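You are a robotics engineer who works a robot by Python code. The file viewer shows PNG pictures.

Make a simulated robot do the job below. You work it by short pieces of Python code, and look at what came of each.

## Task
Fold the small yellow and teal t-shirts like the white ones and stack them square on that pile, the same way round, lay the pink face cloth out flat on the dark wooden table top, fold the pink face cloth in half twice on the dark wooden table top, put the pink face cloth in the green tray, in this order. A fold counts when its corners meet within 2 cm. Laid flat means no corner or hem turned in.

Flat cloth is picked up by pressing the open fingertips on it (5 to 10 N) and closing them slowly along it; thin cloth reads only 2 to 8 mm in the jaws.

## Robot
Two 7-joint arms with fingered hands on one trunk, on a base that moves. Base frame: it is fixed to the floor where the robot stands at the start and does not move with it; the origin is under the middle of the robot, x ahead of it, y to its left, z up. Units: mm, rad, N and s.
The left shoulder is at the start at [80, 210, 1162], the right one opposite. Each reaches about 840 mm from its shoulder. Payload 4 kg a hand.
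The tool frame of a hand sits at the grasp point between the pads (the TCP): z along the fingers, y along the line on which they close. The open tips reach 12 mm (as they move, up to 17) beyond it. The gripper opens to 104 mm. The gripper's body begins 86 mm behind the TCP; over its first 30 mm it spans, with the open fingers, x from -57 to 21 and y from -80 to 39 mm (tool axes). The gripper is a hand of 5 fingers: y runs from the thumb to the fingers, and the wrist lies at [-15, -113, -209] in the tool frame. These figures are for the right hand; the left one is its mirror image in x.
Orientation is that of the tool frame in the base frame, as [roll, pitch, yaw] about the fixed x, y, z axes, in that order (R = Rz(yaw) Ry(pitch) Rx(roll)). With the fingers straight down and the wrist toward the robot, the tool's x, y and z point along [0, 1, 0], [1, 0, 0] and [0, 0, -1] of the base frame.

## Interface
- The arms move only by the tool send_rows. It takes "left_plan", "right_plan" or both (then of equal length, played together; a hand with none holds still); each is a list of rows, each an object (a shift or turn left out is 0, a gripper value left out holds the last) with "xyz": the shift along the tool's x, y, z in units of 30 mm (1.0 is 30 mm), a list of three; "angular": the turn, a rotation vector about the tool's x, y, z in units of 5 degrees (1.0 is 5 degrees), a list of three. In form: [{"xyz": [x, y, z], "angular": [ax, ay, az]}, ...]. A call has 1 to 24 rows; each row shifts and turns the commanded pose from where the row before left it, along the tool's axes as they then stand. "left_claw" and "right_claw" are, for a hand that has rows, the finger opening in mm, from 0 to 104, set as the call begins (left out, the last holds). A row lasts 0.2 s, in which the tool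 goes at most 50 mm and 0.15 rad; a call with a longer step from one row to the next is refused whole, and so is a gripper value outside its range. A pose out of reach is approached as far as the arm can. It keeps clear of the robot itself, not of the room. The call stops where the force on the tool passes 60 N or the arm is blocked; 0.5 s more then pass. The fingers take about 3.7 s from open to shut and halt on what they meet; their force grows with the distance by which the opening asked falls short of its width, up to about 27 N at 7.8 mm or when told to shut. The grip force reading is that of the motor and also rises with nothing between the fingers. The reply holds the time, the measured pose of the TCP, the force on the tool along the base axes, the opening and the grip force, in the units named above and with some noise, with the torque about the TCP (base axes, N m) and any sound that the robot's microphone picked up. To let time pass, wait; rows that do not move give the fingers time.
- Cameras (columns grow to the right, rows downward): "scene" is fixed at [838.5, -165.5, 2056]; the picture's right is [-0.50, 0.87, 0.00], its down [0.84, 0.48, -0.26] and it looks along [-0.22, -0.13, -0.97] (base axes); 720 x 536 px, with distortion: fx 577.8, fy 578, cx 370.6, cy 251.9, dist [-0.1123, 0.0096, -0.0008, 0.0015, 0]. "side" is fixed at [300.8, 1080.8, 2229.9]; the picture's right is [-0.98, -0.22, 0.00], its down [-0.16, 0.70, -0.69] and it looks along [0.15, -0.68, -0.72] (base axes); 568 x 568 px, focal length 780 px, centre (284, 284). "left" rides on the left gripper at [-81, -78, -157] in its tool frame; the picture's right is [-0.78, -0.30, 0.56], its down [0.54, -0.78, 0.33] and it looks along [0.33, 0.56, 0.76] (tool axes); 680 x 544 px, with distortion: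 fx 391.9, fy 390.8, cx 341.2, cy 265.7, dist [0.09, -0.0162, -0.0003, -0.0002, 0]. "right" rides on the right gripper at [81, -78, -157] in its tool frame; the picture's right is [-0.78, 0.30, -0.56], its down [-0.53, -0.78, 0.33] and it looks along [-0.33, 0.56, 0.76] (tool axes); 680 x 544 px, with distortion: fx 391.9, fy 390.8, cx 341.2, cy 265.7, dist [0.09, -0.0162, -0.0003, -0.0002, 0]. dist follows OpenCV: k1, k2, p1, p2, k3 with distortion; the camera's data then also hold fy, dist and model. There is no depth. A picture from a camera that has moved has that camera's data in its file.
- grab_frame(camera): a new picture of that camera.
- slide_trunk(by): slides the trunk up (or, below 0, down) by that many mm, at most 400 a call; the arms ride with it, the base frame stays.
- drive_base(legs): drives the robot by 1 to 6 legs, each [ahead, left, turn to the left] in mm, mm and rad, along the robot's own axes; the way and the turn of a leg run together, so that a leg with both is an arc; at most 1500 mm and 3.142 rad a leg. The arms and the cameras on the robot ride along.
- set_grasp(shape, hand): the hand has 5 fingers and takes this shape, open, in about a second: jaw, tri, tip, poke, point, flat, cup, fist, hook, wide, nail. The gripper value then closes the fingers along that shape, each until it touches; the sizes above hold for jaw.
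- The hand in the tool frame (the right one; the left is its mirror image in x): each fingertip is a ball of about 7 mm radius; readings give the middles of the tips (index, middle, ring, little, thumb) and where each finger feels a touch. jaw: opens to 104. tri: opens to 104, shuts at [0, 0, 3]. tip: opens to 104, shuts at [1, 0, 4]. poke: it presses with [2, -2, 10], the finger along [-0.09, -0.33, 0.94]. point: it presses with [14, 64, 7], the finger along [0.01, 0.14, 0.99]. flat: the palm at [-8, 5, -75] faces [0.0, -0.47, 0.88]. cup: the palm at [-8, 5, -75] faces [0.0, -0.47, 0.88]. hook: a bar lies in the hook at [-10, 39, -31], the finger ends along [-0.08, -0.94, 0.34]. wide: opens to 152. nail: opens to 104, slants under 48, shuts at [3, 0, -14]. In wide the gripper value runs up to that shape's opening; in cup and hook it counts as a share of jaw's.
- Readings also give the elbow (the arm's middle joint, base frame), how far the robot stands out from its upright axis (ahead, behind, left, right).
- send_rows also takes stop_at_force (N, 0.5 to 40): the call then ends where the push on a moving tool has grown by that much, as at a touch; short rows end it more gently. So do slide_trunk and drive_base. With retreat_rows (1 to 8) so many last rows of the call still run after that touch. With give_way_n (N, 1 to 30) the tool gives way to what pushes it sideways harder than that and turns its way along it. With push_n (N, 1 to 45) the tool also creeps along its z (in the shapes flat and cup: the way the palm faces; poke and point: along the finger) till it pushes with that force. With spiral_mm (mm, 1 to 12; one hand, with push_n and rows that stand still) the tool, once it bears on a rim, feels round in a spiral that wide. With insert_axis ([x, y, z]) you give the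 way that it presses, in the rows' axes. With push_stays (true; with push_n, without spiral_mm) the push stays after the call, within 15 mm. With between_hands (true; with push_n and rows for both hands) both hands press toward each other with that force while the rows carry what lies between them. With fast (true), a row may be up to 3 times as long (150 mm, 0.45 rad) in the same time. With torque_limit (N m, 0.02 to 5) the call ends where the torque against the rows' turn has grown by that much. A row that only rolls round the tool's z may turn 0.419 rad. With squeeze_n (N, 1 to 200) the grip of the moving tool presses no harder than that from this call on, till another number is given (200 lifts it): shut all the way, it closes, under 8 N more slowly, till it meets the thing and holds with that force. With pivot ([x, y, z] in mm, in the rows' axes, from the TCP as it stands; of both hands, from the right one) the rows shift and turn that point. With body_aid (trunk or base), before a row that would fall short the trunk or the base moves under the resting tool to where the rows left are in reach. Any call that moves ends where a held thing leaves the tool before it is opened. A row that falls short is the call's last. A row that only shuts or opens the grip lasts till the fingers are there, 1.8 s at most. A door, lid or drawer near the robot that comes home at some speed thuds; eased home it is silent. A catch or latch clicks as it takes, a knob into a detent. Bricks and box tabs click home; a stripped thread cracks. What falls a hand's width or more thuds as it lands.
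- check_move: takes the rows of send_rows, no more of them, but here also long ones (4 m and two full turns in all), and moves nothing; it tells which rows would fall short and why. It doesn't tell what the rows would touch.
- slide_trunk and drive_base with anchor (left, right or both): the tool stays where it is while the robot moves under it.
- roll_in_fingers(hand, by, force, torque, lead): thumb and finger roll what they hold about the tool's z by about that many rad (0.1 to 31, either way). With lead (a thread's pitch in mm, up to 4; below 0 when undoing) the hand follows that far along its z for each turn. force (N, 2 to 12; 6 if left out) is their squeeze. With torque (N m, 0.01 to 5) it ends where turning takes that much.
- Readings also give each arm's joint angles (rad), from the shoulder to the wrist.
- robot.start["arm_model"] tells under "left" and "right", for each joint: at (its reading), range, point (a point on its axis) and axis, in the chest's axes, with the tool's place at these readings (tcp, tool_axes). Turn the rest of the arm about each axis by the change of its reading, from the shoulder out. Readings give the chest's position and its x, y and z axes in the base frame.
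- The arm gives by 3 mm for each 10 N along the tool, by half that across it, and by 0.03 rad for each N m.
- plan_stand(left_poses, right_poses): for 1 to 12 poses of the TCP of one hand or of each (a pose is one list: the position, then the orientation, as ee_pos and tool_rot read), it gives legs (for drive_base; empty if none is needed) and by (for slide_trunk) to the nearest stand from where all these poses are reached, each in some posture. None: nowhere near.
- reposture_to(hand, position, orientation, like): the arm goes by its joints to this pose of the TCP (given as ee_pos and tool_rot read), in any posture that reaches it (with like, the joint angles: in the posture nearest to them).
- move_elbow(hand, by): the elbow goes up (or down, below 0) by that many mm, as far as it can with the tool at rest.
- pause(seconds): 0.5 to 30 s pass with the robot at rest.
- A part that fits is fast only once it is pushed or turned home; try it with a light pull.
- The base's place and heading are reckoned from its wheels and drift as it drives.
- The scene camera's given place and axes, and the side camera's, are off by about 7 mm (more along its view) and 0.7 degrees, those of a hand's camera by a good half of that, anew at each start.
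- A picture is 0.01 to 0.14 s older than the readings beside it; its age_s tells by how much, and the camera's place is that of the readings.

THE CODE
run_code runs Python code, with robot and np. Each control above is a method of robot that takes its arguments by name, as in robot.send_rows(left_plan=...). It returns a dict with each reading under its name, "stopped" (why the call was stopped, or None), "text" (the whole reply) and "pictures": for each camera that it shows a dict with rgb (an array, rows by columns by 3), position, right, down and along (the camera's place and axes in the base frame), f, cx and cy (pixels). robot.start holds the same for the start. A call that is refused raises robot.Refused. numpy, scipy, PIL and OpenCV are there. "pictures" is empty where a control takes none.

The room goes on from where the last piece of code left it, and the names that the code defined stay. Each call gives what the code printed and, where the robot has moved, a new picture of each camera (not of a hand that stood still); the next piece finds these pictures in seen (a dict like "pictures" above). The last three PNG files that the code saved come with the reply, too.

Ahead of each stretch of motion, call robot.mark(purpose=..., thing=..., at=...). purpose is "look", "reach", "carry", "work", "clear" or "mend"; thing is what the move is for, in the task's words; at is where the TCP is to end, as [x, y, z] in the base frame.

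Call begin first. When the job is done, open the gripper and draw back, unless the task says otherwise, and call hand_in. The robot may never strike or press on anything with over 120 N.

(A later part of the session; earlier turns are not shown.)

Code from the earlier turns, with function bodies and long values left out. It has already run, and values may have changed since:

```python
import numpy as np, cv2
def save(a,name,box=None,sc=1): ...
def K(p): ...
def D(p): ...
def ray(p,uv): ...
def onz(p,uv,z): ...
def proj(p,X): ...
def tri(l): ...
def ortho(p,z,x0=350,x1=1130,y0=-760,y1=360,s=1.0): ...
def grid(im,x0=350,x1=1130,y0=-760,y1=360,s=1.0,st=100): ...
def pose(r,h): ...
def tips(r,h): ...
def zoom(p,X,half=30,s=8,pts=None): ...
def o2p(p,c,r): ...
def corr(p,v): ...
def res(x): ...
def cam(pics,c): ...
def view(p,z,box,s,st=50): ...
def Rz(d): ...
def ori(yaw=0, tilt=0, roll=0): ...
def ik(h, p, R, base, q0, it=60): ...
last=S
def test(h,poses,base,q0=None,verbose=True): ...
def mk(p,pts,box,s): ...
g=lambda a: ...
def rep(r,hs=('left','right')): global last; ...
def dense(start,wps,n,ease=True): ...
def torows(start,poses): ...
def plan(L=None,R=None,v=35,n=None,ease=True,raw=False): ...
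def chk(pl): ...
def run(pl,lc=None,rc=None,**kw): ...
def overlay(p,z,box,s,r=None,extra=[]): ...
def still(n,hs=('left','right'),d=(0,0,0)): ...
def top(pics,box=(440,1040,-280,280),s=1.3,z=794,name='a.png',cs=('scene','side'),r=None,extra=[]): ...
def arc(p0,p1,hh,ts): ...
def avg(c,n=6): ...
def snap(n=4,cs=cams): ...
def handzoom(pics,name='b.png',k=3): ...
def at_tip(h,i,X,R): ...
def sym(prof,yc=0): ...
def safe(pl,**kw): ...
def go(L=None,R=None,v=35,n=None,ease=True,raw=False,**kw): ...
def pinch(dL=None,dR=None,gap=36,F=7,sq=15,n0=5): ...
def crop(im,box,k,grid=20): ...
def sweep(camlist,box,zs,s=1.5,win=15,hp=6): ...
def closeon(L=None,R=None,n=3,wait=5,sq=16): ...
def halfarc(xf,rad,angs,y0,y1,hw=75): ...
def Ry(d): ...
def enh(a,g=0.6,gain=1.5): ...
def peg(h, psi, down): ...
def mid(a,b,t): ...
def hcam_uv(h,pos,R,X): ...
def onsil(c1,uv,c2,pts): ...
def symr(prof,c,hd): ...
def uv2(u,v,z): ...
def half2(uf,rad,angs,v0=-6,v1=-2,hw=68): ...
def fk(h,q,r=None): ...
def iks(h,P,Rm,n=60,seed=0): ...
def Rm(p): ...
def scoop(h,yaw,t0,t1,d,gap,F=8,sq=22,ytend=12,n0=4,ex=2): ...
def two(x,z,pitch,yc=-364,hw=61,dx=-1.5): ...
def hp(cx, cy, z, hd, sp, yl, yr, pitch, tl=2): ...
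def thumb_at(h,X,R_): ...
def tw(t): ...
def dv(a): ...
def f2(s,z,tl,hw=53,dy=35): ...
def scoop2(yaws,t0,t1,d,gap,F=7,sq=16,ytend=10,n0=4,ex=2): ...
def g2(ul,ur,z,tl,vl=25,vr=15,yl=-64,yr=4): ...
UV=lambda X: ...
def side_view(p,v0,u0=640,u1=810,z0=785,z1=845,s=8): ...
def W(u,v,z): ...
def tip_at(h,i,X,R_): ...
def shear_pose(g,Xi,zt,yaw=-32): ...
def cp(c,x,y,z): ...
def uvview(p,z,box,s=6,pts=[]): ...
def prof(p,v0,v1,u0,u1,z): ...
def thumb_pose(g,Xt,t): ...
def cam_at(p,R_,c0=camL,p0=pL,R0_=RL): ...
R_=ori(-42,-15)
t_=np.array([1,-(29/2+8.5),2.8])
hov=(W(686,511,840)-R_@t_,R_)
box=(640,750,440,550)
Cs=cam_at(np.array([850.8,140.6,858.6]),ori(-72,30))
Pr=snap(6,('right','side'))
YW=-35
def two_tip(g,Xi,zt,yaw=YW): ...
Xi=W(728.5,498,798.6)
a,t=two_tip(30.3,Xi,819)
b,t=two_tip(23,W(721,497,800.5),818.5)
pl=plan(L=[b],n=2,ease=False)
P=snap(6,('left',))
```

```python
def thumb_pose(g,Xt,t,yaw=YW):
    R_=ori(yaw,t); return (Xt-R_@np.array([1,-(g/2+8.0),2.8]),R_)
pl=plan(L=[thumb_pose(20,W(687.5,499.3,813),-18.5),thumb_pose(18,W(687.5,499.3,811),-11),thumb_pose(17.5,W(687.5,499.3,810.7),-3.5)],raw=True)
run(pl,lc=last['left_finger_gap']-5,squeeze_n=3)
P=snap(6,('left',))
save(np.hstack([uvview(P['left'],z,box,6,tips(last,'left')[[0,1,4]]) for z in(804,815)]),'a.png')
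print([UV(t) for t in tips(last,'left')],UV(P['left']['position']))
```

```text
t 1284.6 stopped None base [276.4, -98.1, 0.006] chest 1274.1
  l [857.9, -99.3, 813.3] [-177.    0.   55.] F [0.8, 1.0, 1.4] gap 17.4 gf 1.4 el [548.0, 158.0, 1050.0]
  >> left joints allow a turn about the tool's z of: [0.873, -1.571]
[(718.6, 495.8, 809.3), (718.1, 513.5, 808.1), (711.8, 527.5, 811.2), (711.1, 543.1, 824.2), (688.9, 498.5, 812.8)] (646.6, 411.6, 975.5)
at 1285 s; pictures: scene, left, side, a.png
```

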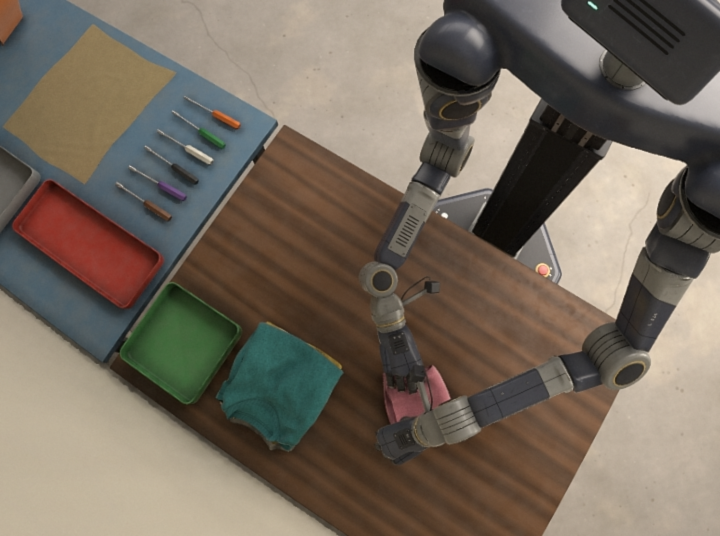

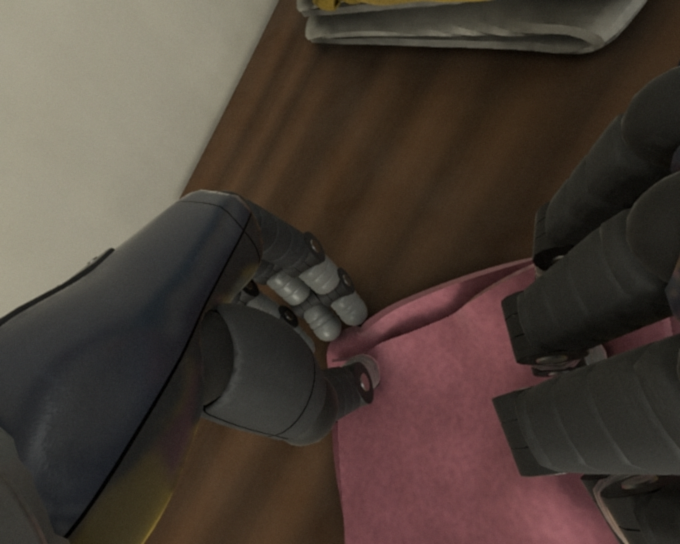

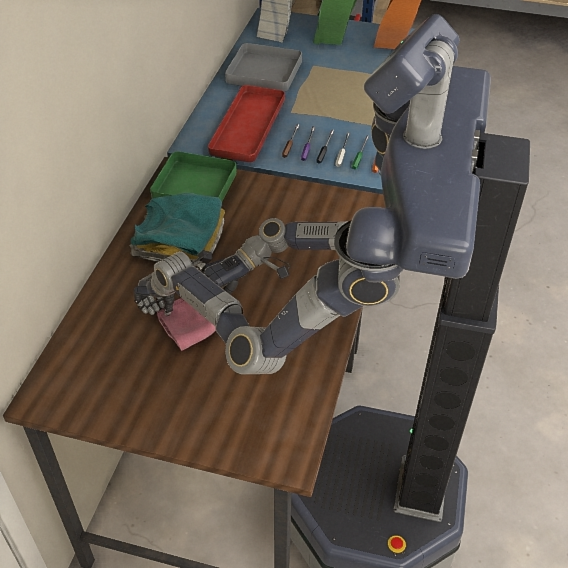

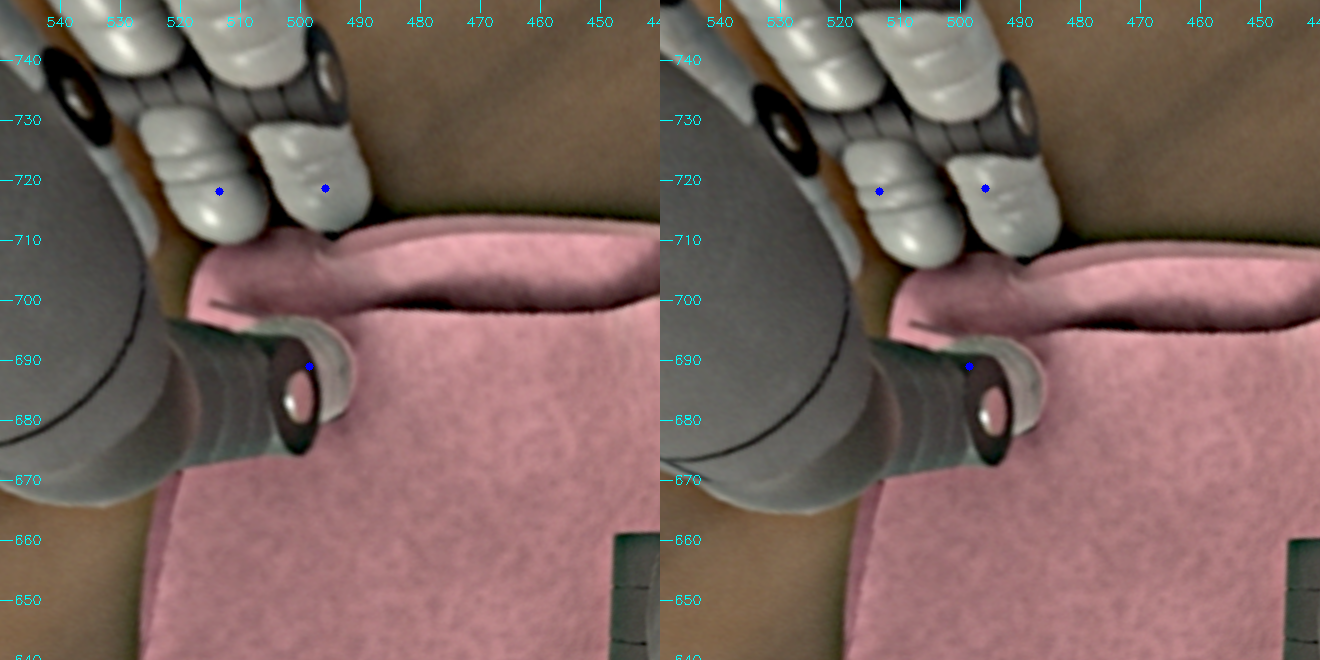

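```python
p,R_=pose(last,'left')
r=run(plan(L=[thumb_pose(12,W(688.5,499,811),-6)],n=1,ease=False)|{}, lc=last['left_finger_gap']-5,squeeze_n=3) if False else None
robot.mark(purpose='clear',thing='pink face cloth',at=(p+W(8,14,30)).round().tolist())
r=run(plan(L=[(p+W(4,0,7),ori(-36,-5)),(p+W(9,14,30),ori(-42,-12))],n=5),lc=30,squeeze_n=16)
P=snap(6,('left',))
save(np.hstack([uvview(P['left'],z,box,6,tips(last,'left')[[0,1,4]]) for z in(802,815)]),'a.png')
print([UV(t) for t in tips(last,'left')],UV(P['left']['position']))
```

```text
t 1286.1 stopped None base [276.4, -98.1, 0.006] chest 1274.1
  l [874.7, -95.2, 843.4] [-168.    0.   48.] F [-0.2, -0.1, -1.7] gap 31.8 gf 0.1 el [588.0, 138.0, 1089.0]
  >> left joints allow a turn about the tool's z of: [0.524, -1.571]
[(734.9, 509.1, 835.5), (734.6, 524.8, 834.9), (734.3, 542.7, 837.6), (739.0, 558.1, 850.0), (690.8, 514.4, 846.1)] (670.0, 433.5, 1013.8)
at 1286 s; pictures: scene, left, side, a.png
```

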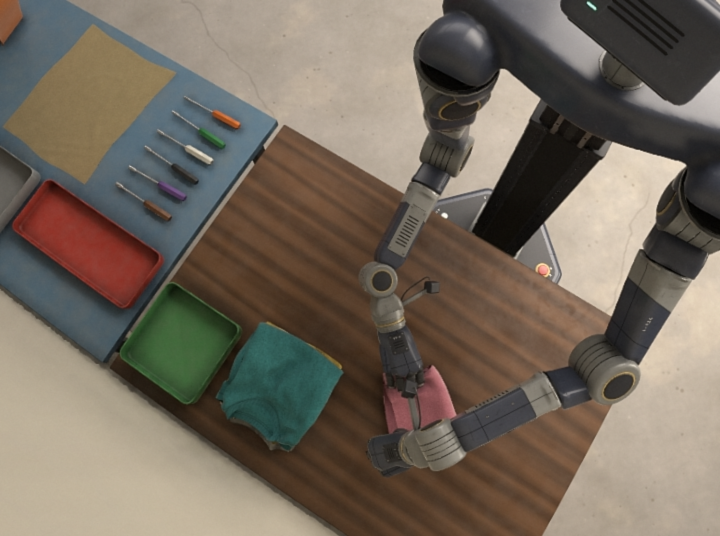

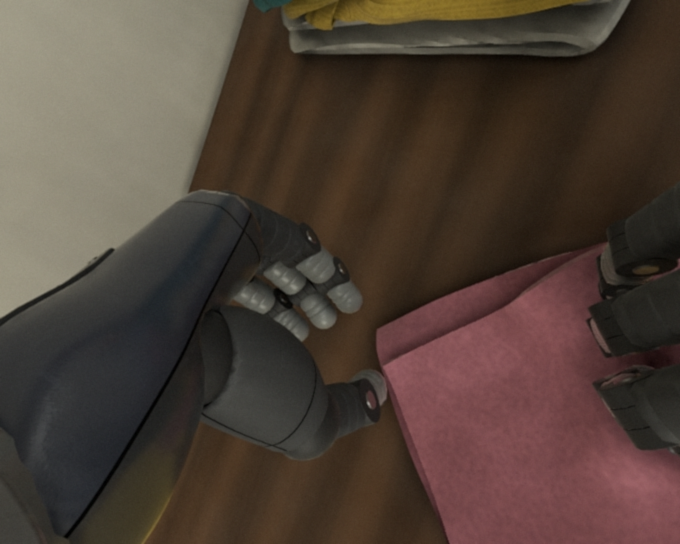

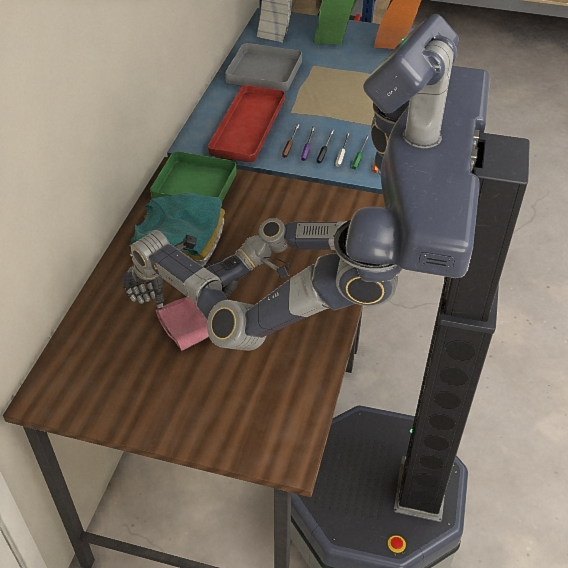

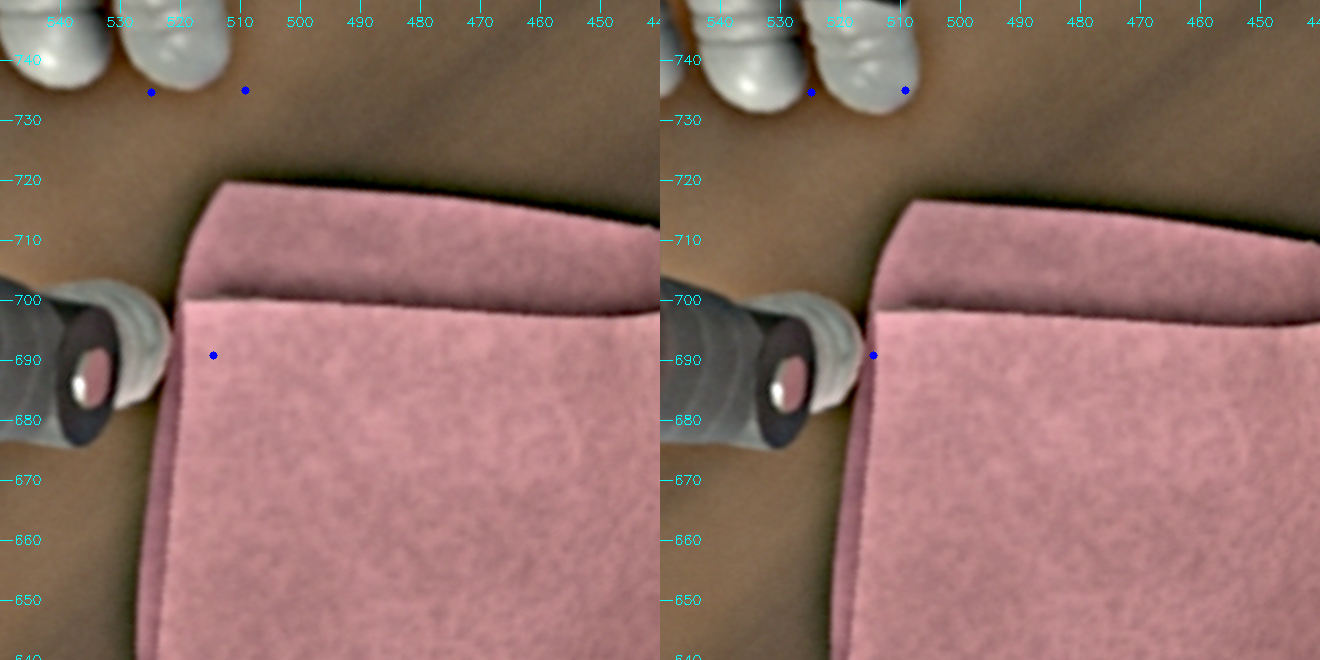

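```python
robot.mark(purpose='reach',thing='pink face cloth',at=W(712,480,812).round().tolist())
r=rep(robot.set_grasp(shape='tip',hand='left'),('left',))
print(last['left_fingertips'])
```

```text
t 1287.0 stopped None base [276.4, -98.1, 0.006] chest 1274.1
  l [874.1, -94.8, 843.3] [-168.    0.   48.] F [0.1, -0.3, -1.2] gap 91.2 gf 0.0 el [588.0, 138.0, 1089.0]
[[0.3, 59.4, 2.0], [8.9, -3.9, -44.6], [24.4, -8.2, -51.9], [35.7, -9.4, -57.5], [0.0, -59.1, 0.7]]
at 1287 s; pictures: scene, left, side
```

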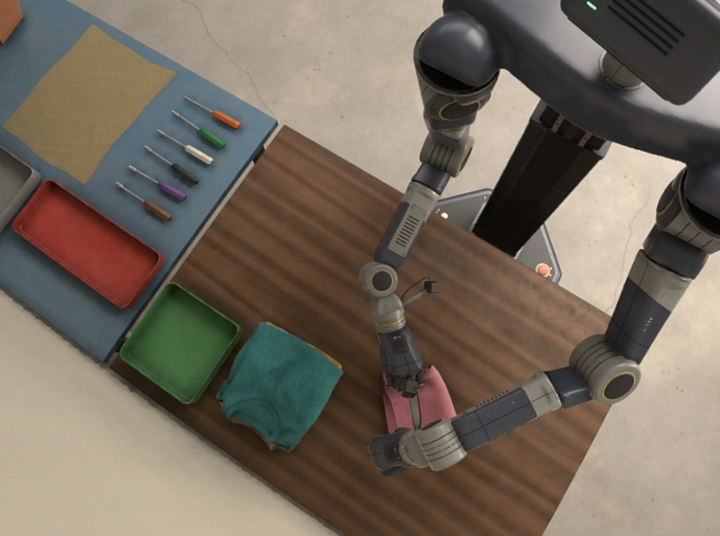

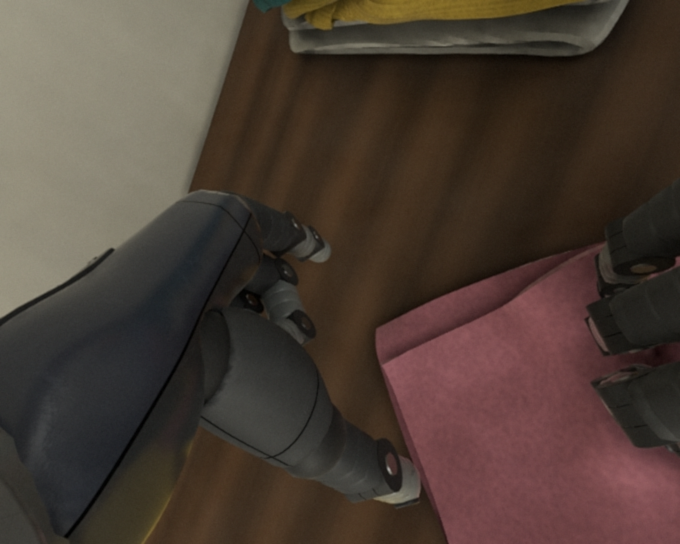

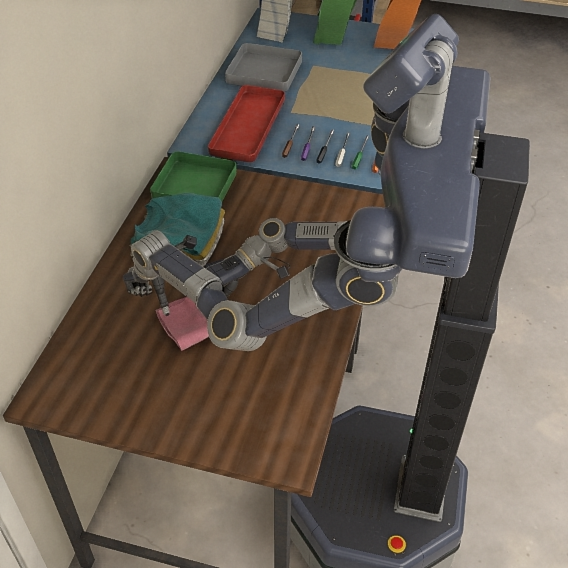

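```python
def idx_pose(g,Xi,t,yaw=-42):
    R_=ori(yaw,t); return (Xi-R_@np.array([0,g/2+7.5,3.5]),R_)
go(L=[idx_pose(40,W(729,490,826),-24)],n=11,lc=40)
ti=np.array(last['left_fingertips'][0]); print(last['left_fingertips'],[UV(t) for t in tips(last,'left')[[0,4]]])
robot.mark(purpose='work',thing='pink face cloth',at=W(700,494,820).round().tolist())
ws=[tip_at('left',0,W(*q),ori(-42,-25)) for q in[(729,489,802),(727,489,798.9),(723,489.5,799.5),(721.5,491,806),(718,494,812)]]
go(L=ws,n=10)
P=snap(6,('left',))
save(np.hstack([uvview(P['left'],z,box,6,tips(last,'left')[[0,4]]) for z in(802,815)]),'a.png')
print([UV(t) for t in tips(last,'left')[[0,4]]],UV(P['left']['position']))
```

```text
t 1291.6 stopped None base [276.4, -98.1, 0.006] chest 1274.1
  l [852.2, -107.7, 840.2] [-156.    0.   48.] F [1.7, 1.2, -0.1] gap 41.1 gf 0.1 el [607.0, 96.0, 1114.0]
  >> left joints allow a turn about the tool's z of: [0.349, -1.222]
[[-0.1, 27.7, 3.6], [8.5, -3.6, -46.7], [25.3, -7.1, -55.6], [35.8, -8.6, -61.9], [0.0, -28.2, 3.2]] [(729.2, 490.0, 825.7), (678.3, 490.3, 848.7)]
t 1293.9 stopped None base [276.4, -98.1, 0.006] chest 1274.1
  l [846.8, -97.6, 827.0] [-155.    0.   48.] F [0.6, -0.6, -2.3] gap 41.1 gf 0.1 el [603.0, 99.0, 1108.0]
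  >> left joints allow a turn about the tool's z of: [0.349, -1.222]
[(718.2, 494.0, 812.0), (667.7, 494.0, 836.1)] (691.2, 413.5, 1003.2)
at 1294 s; pictures: scene, left, side, a.png
```

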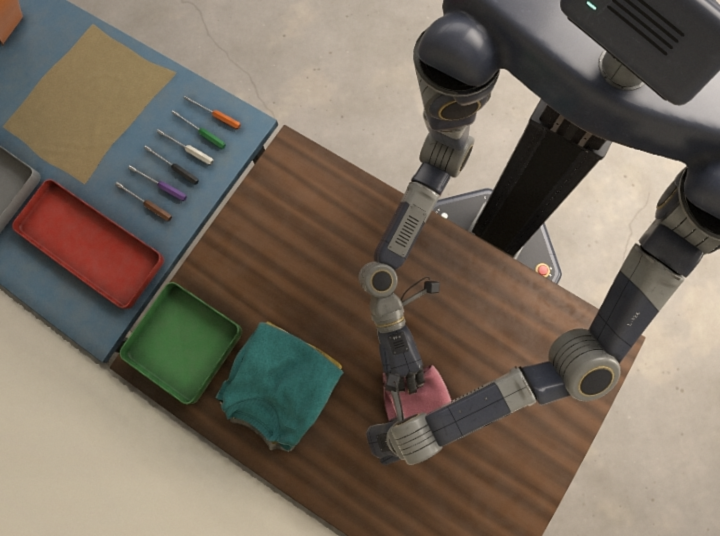

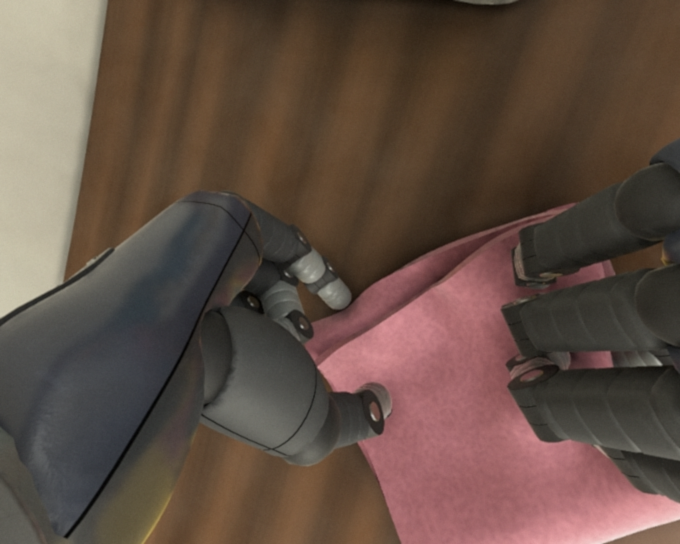

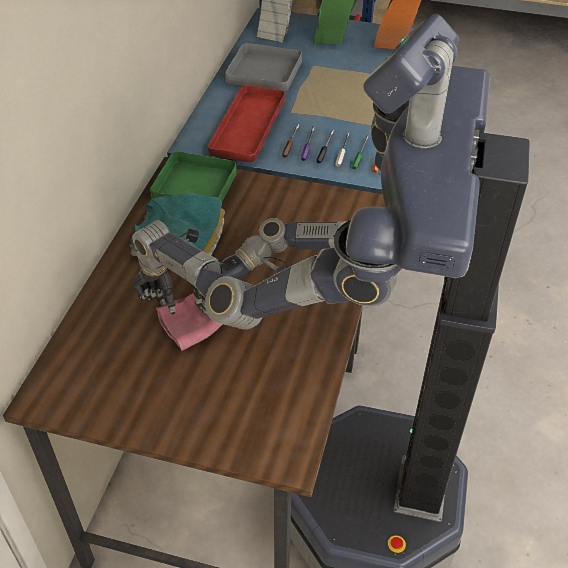

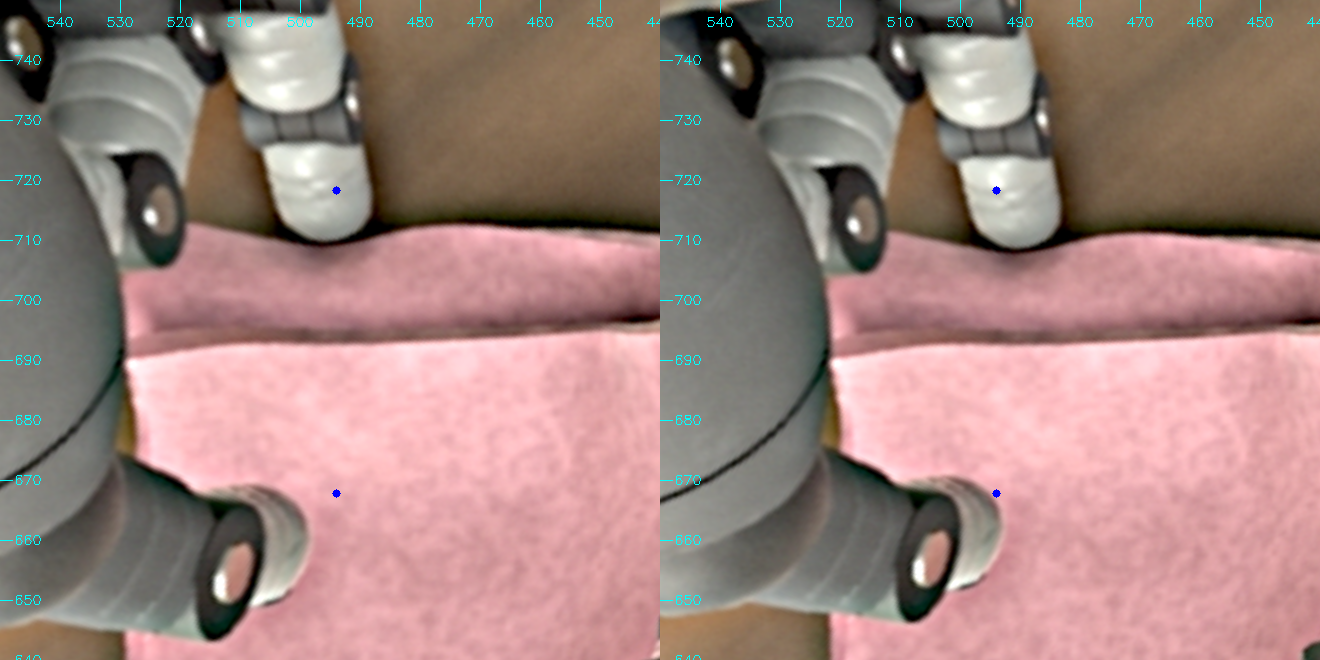

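```python
Xi=W(718,495,812)
ws=[idx_pose(g,Xi,t) for g,t in[(37,-25),(31.5,-24),(26,-20),(20.5,-13),(17,-6),(17,0)]]
run(plan(L=ws,raw=True),lc=17,squeeze_n=2)
P=snap(6,('left',))
save(np.hstack([uvview(P['left'],z,box,6,tips(last,'left')[[0,4]]) for z in(802,815)]),'a.png')
print([UV(t) for t in tips(last,'left')[[0,4]]],UV(P['left']['position']))
```

```text
t 1295.7 stopped None base [276.4, -98.1, 0.006] chest 1272.8
  l [852.8, -101.2, 815.8] [-180.    0.   48.] F [0.0, 0.4, 1.1] gap 16.2 gf 0.8 el [538.0, 168.0, 1043.0]
  >> left joints allow a turn about the tool's z of: [1.047, -1.92]
[(713.0, 494.1, 812.2), (685.1, 495.5, 812.7)] (623.6, 415.0, 973.7)
at 1296 s; pictures: scene, left, side, a.png
```

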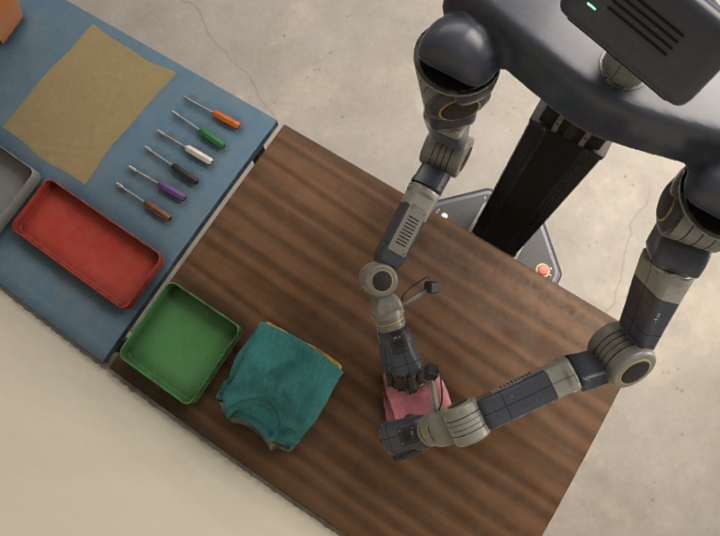

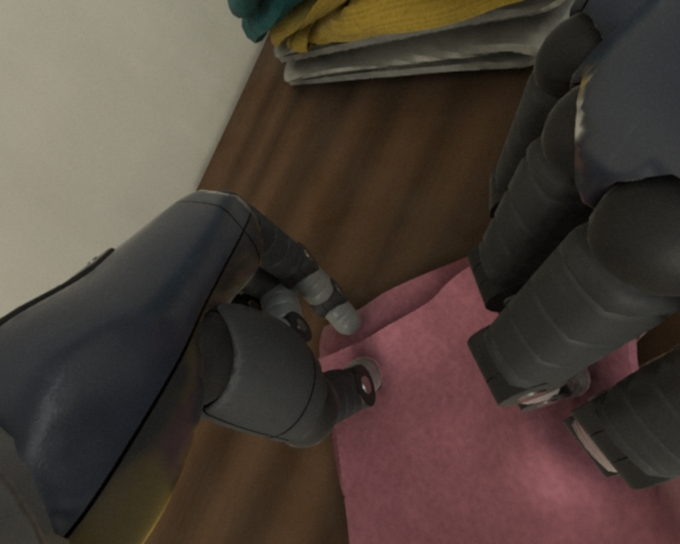

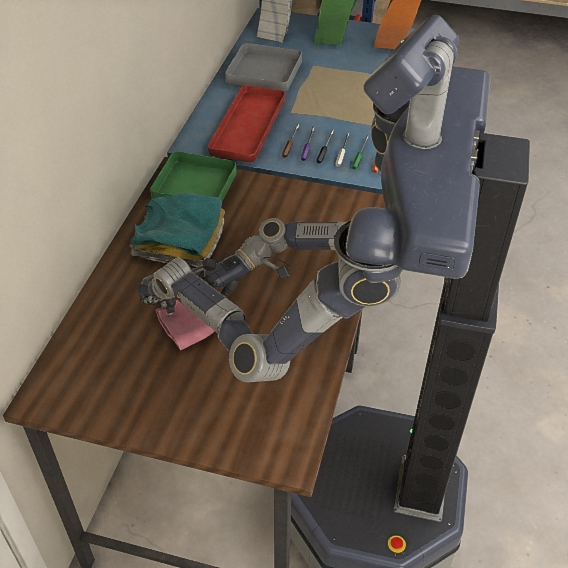

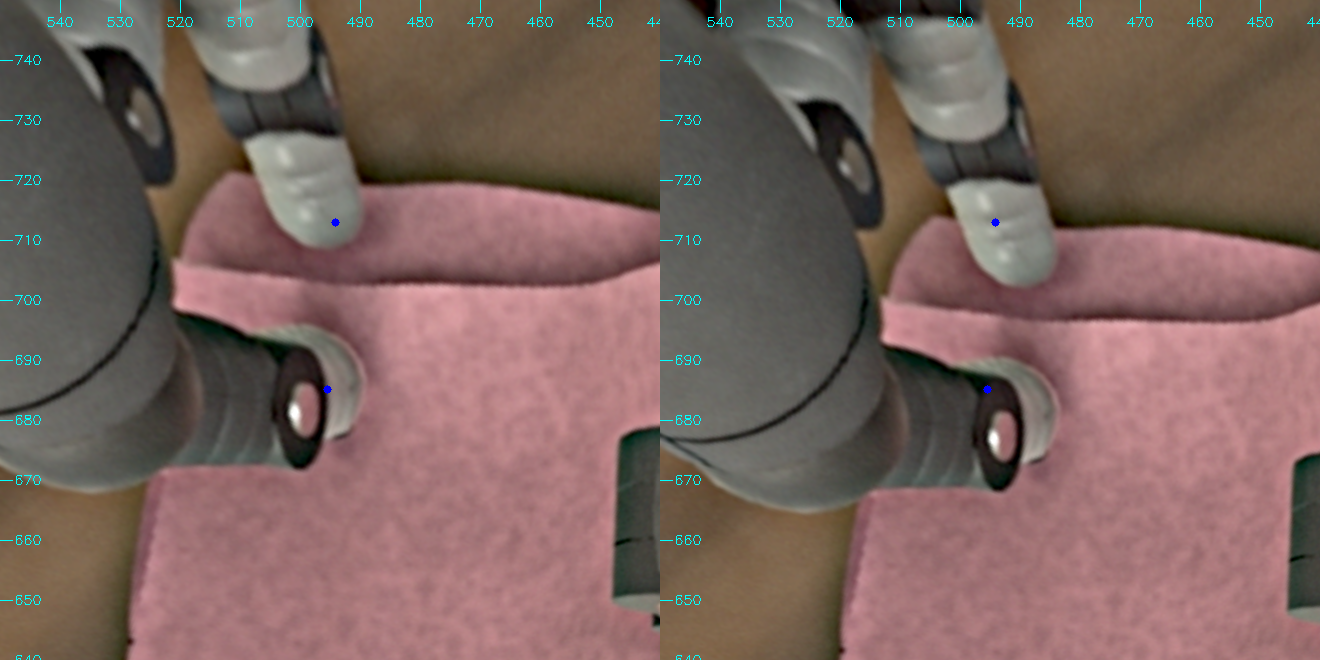

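```python
robot.mark(purpose='work',thing='pink face cloth',at=W(708,507,810).round().tolist())
run(plan(L=[idx_pose(20,W(718,496,820),-4),idx_pose(29,W(730,505,814),-18)],n=4),lc=29,squeeze_n=16)
ti=np.array(last['left_fingertips'][0]); print(last['left_fingertips'])
go(L=[tip_at('left',0,W(730.5,507,798.6),ori(-42,-26))],n=4)
P=snap(6,('left',))
save(np.hstack([uvview(P['left'],z,box,6,tips(last,'left')[[0,4]]) for z in(800,813)]),'a.png')
print([UV(t) for t in tips(last,'left')[[0,4]]],UV(P['left']['position']))
```

```text
t 1297.1 stopped None base [276.4, -98.1, 0.006] chest 1272.8
  l [865.6, -100.5, 824.2] [-162.   -0.   48.] F [0.0, 0.7, -0.8] gap 30.3 gf 0.0 el [598.0, 113.0, 1099.0]
  >> left joints allow a turn about the tool's z of: [0.349, -1.222]
[[0.4, 20.8, 3.4], [8.3, -3.7, -46.8], [24.4, -7.0, -54.7], [37.2, -8.9, -62.7], [0.4, -23.0, 1.9]]
t 1298.5 stopped None base [276.4, -98.1, 0.006] chest 1272.8
  l [870.2, -101.5, 810.8] [-154.    0.   48.] F [0.4, -0.3, 3.3] gap 29.1 gf 0.0 el [614.0, 46.0, 1138.0]
  >> left_touch: [[-2.8, 22.0, 11.1], -, -, -, -] | left joints allow a turn about the tool's z of: [0.0, -0.873]
[(731.8, 507.2, 798.6), (692.7, 506.9, 818.2)] (713.9, 425.9, 986.8)
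at 1298 s; pictures: scene, left, side, a.png
```

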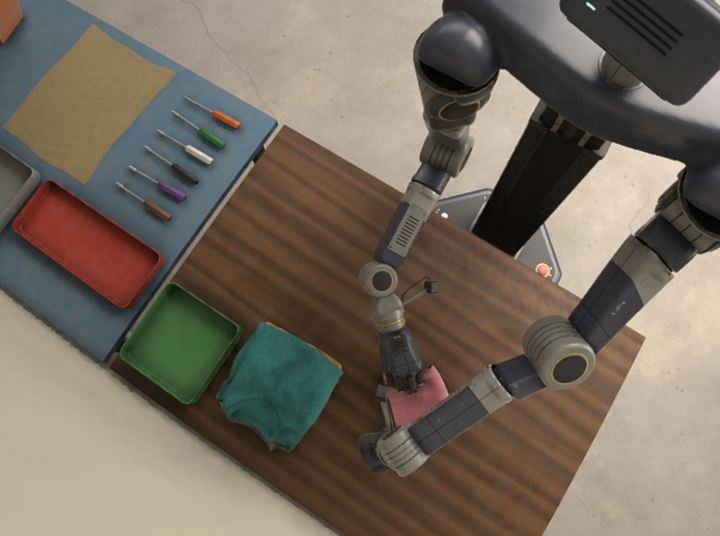

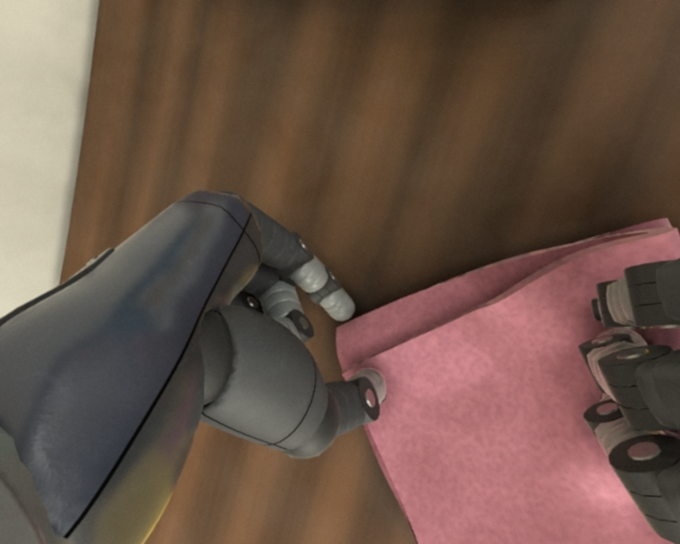

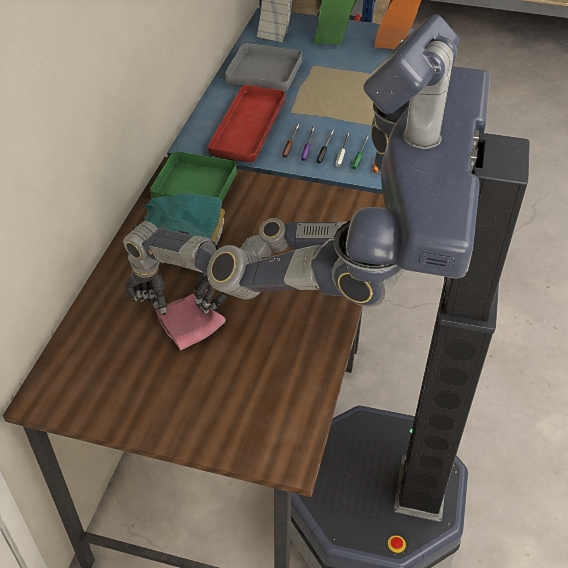

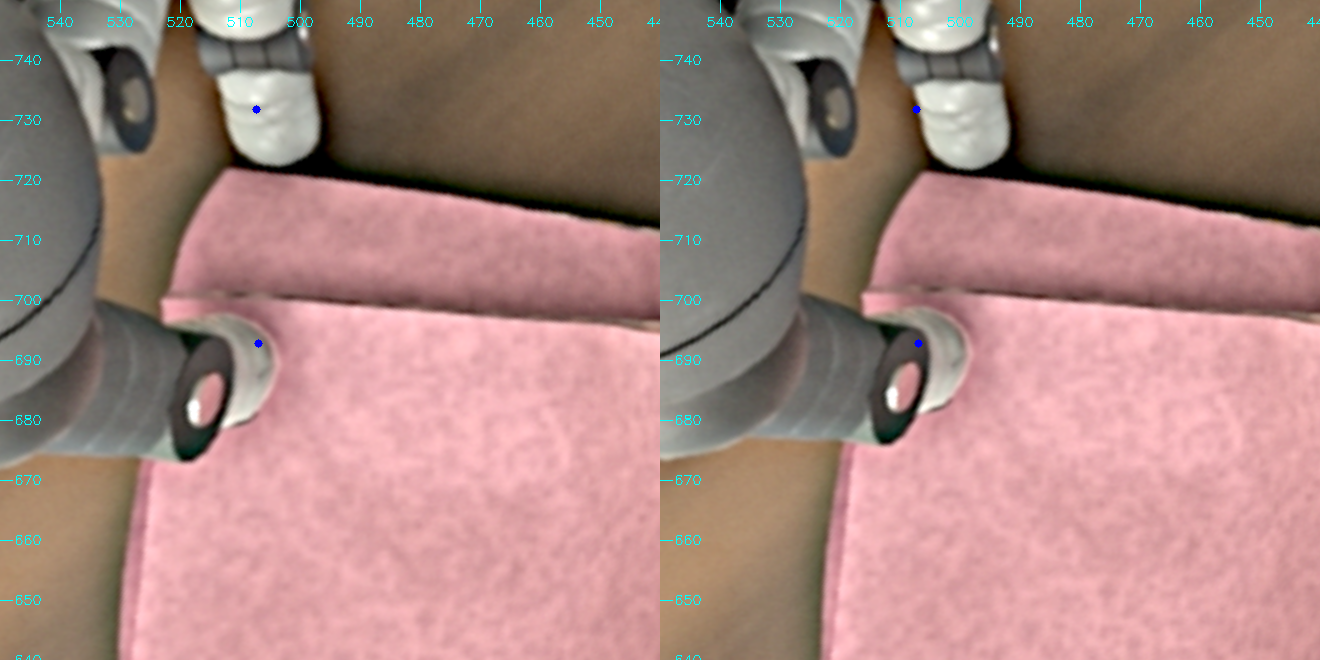

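```python
ws=[idx_pose(g,W(u,509,z),t) for g,u,z,t in[(24.5,727.5,798.9,-26),(19,722.5,799.3,-26),(13.5,717.5,800.5,-25),(8,713,802.8,-23),(4.5,710,804.5,-21)]]
pl=plan(L=ws,raw=True); pl['left_plan']+=[{'xyz':[0,0,0]}]*4
run(pl,lc=0,squeeze_n=16)
P=snap(6,('left',))
save(np.hstack([uvview(P['left'],z,box,6,tips(last,'left')[[0,4]]) for z in(800,813)]),'a.png')
print([UV(t) for t in tips(last,'left')[[0,4]]],last['left_fingertips'])
```

```text
t 1300.7 stopped None base [276.4, -98.1, 0.006] chest 1272.8
  l [861.9, -90.9, 811.5] [-159.   -0.   48.] F [0.2, -1.0, 1.8] gap 0.0 gf 15.3 el [599.0, 106.0, 1101.0]
  >> left_mean force: [0.47, -1.33, 1.62] | right_mean force: [-0.65, 1.69, -1.27] | left joints allow a turn about the tool's z of: [0.349, -1.222]
[(704.6, 507.0, 805.8), (688.6, 509.7, 811.4)] [[-2.2, 5.1, 4.2], [8.3, -3.0, -55.2], [23.6, -7.1, -62.7], [35.4, -7.5, -68.0], [0.5, -11.9, 4.6]]
at 1301 s; pictures: scene, left, side, a.png
```

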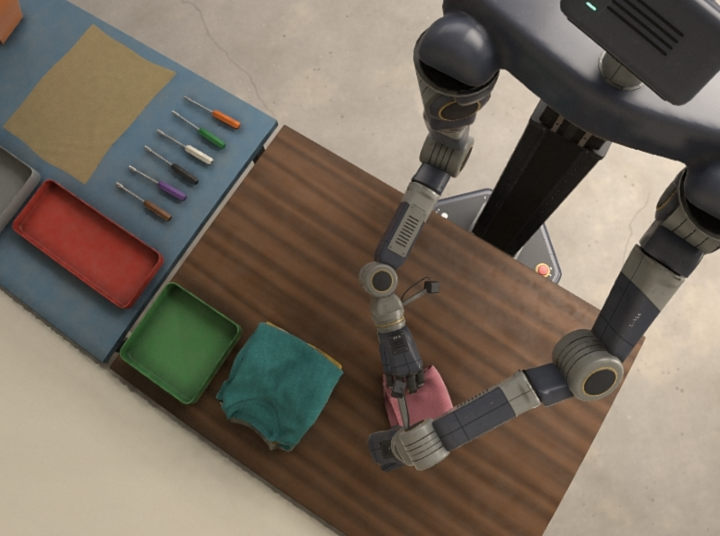

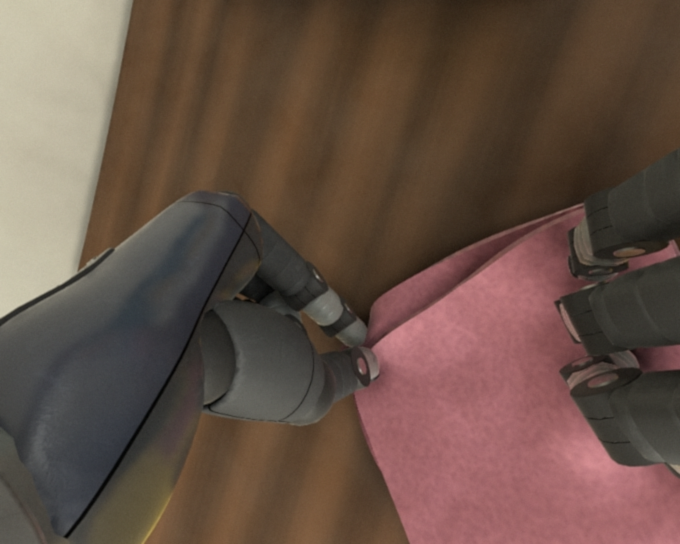

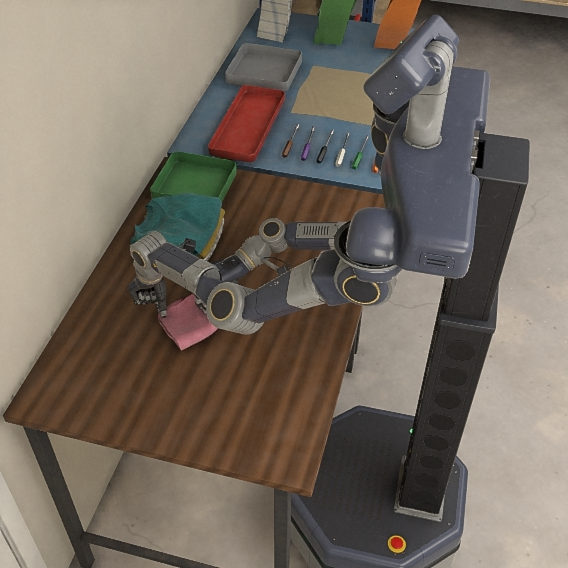

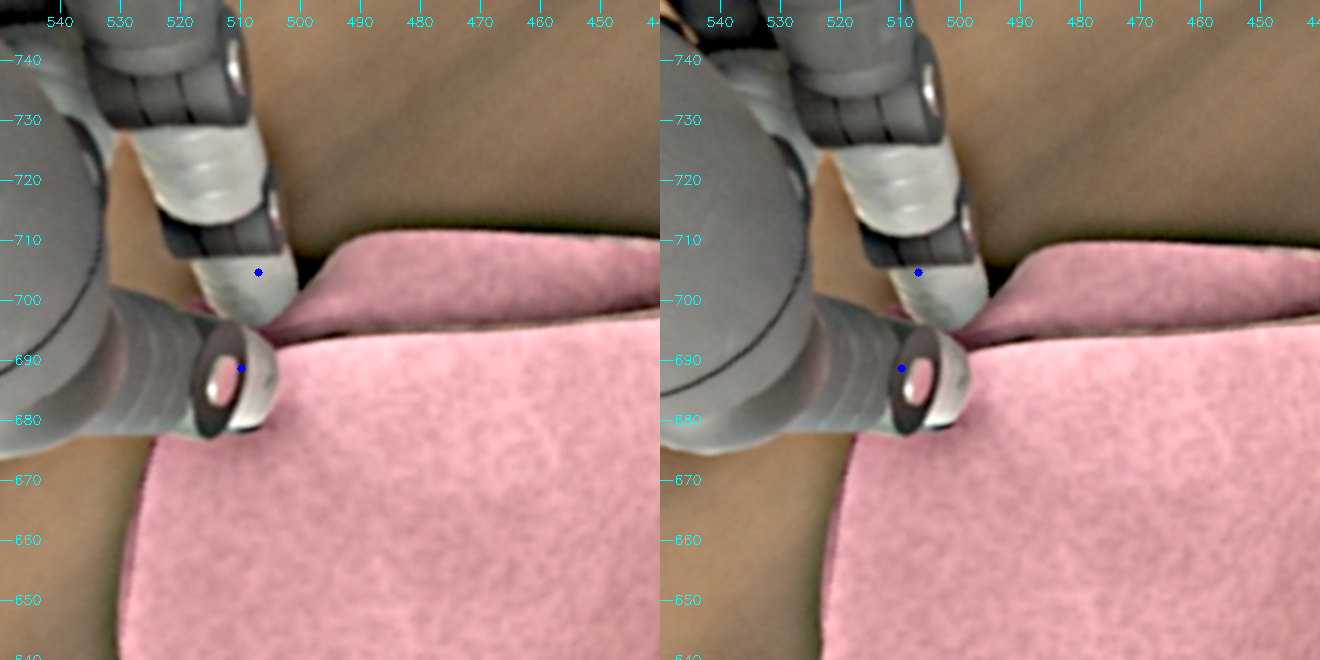

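```python
p,R_=pose(last,'left')
robot.mark(purpose='clear',thing='pink face cloth',at=(p+W(14,16,32)).round().tolist())
r=run(plan(L=[(p+W(3,0,4),ori(-42,-18)),(p+W(7,0,11),ori(-42,-15)),(p+W(14,16,32),ori(-42,-12))],n=6),lc=30,squeeze_n=16)
P=snap(6,('left',))
save(np.hstack([uvview(P['left'],z,box,6,tips(last,'left')[[0,4]]) for z in(800,815)]),'a.png')
print([UV(t) for t in tips(last,'left')[[0,4]]],UV(P['left']['position']))
```

```text
t 1302.5 stopped None base [276.4, -98.1, 0.006] chest 1273.3
  l [882.1, -88.2, 843.0] [-168.    0.   48.] F [0.1, -1.0, -0.8] gap 33.0 gf 0.0 el [592.0, 139.0, 1094.0]
  >> left joints allow a turn about the tool's z of: [0.524, -1.396]
[(736.0, 524.6, 834.9), (691.1, 524.8, 845.0)] (671.1, 443.8, 1013.4)
at 1302 s; pictures: scene, left, side, a.png
```

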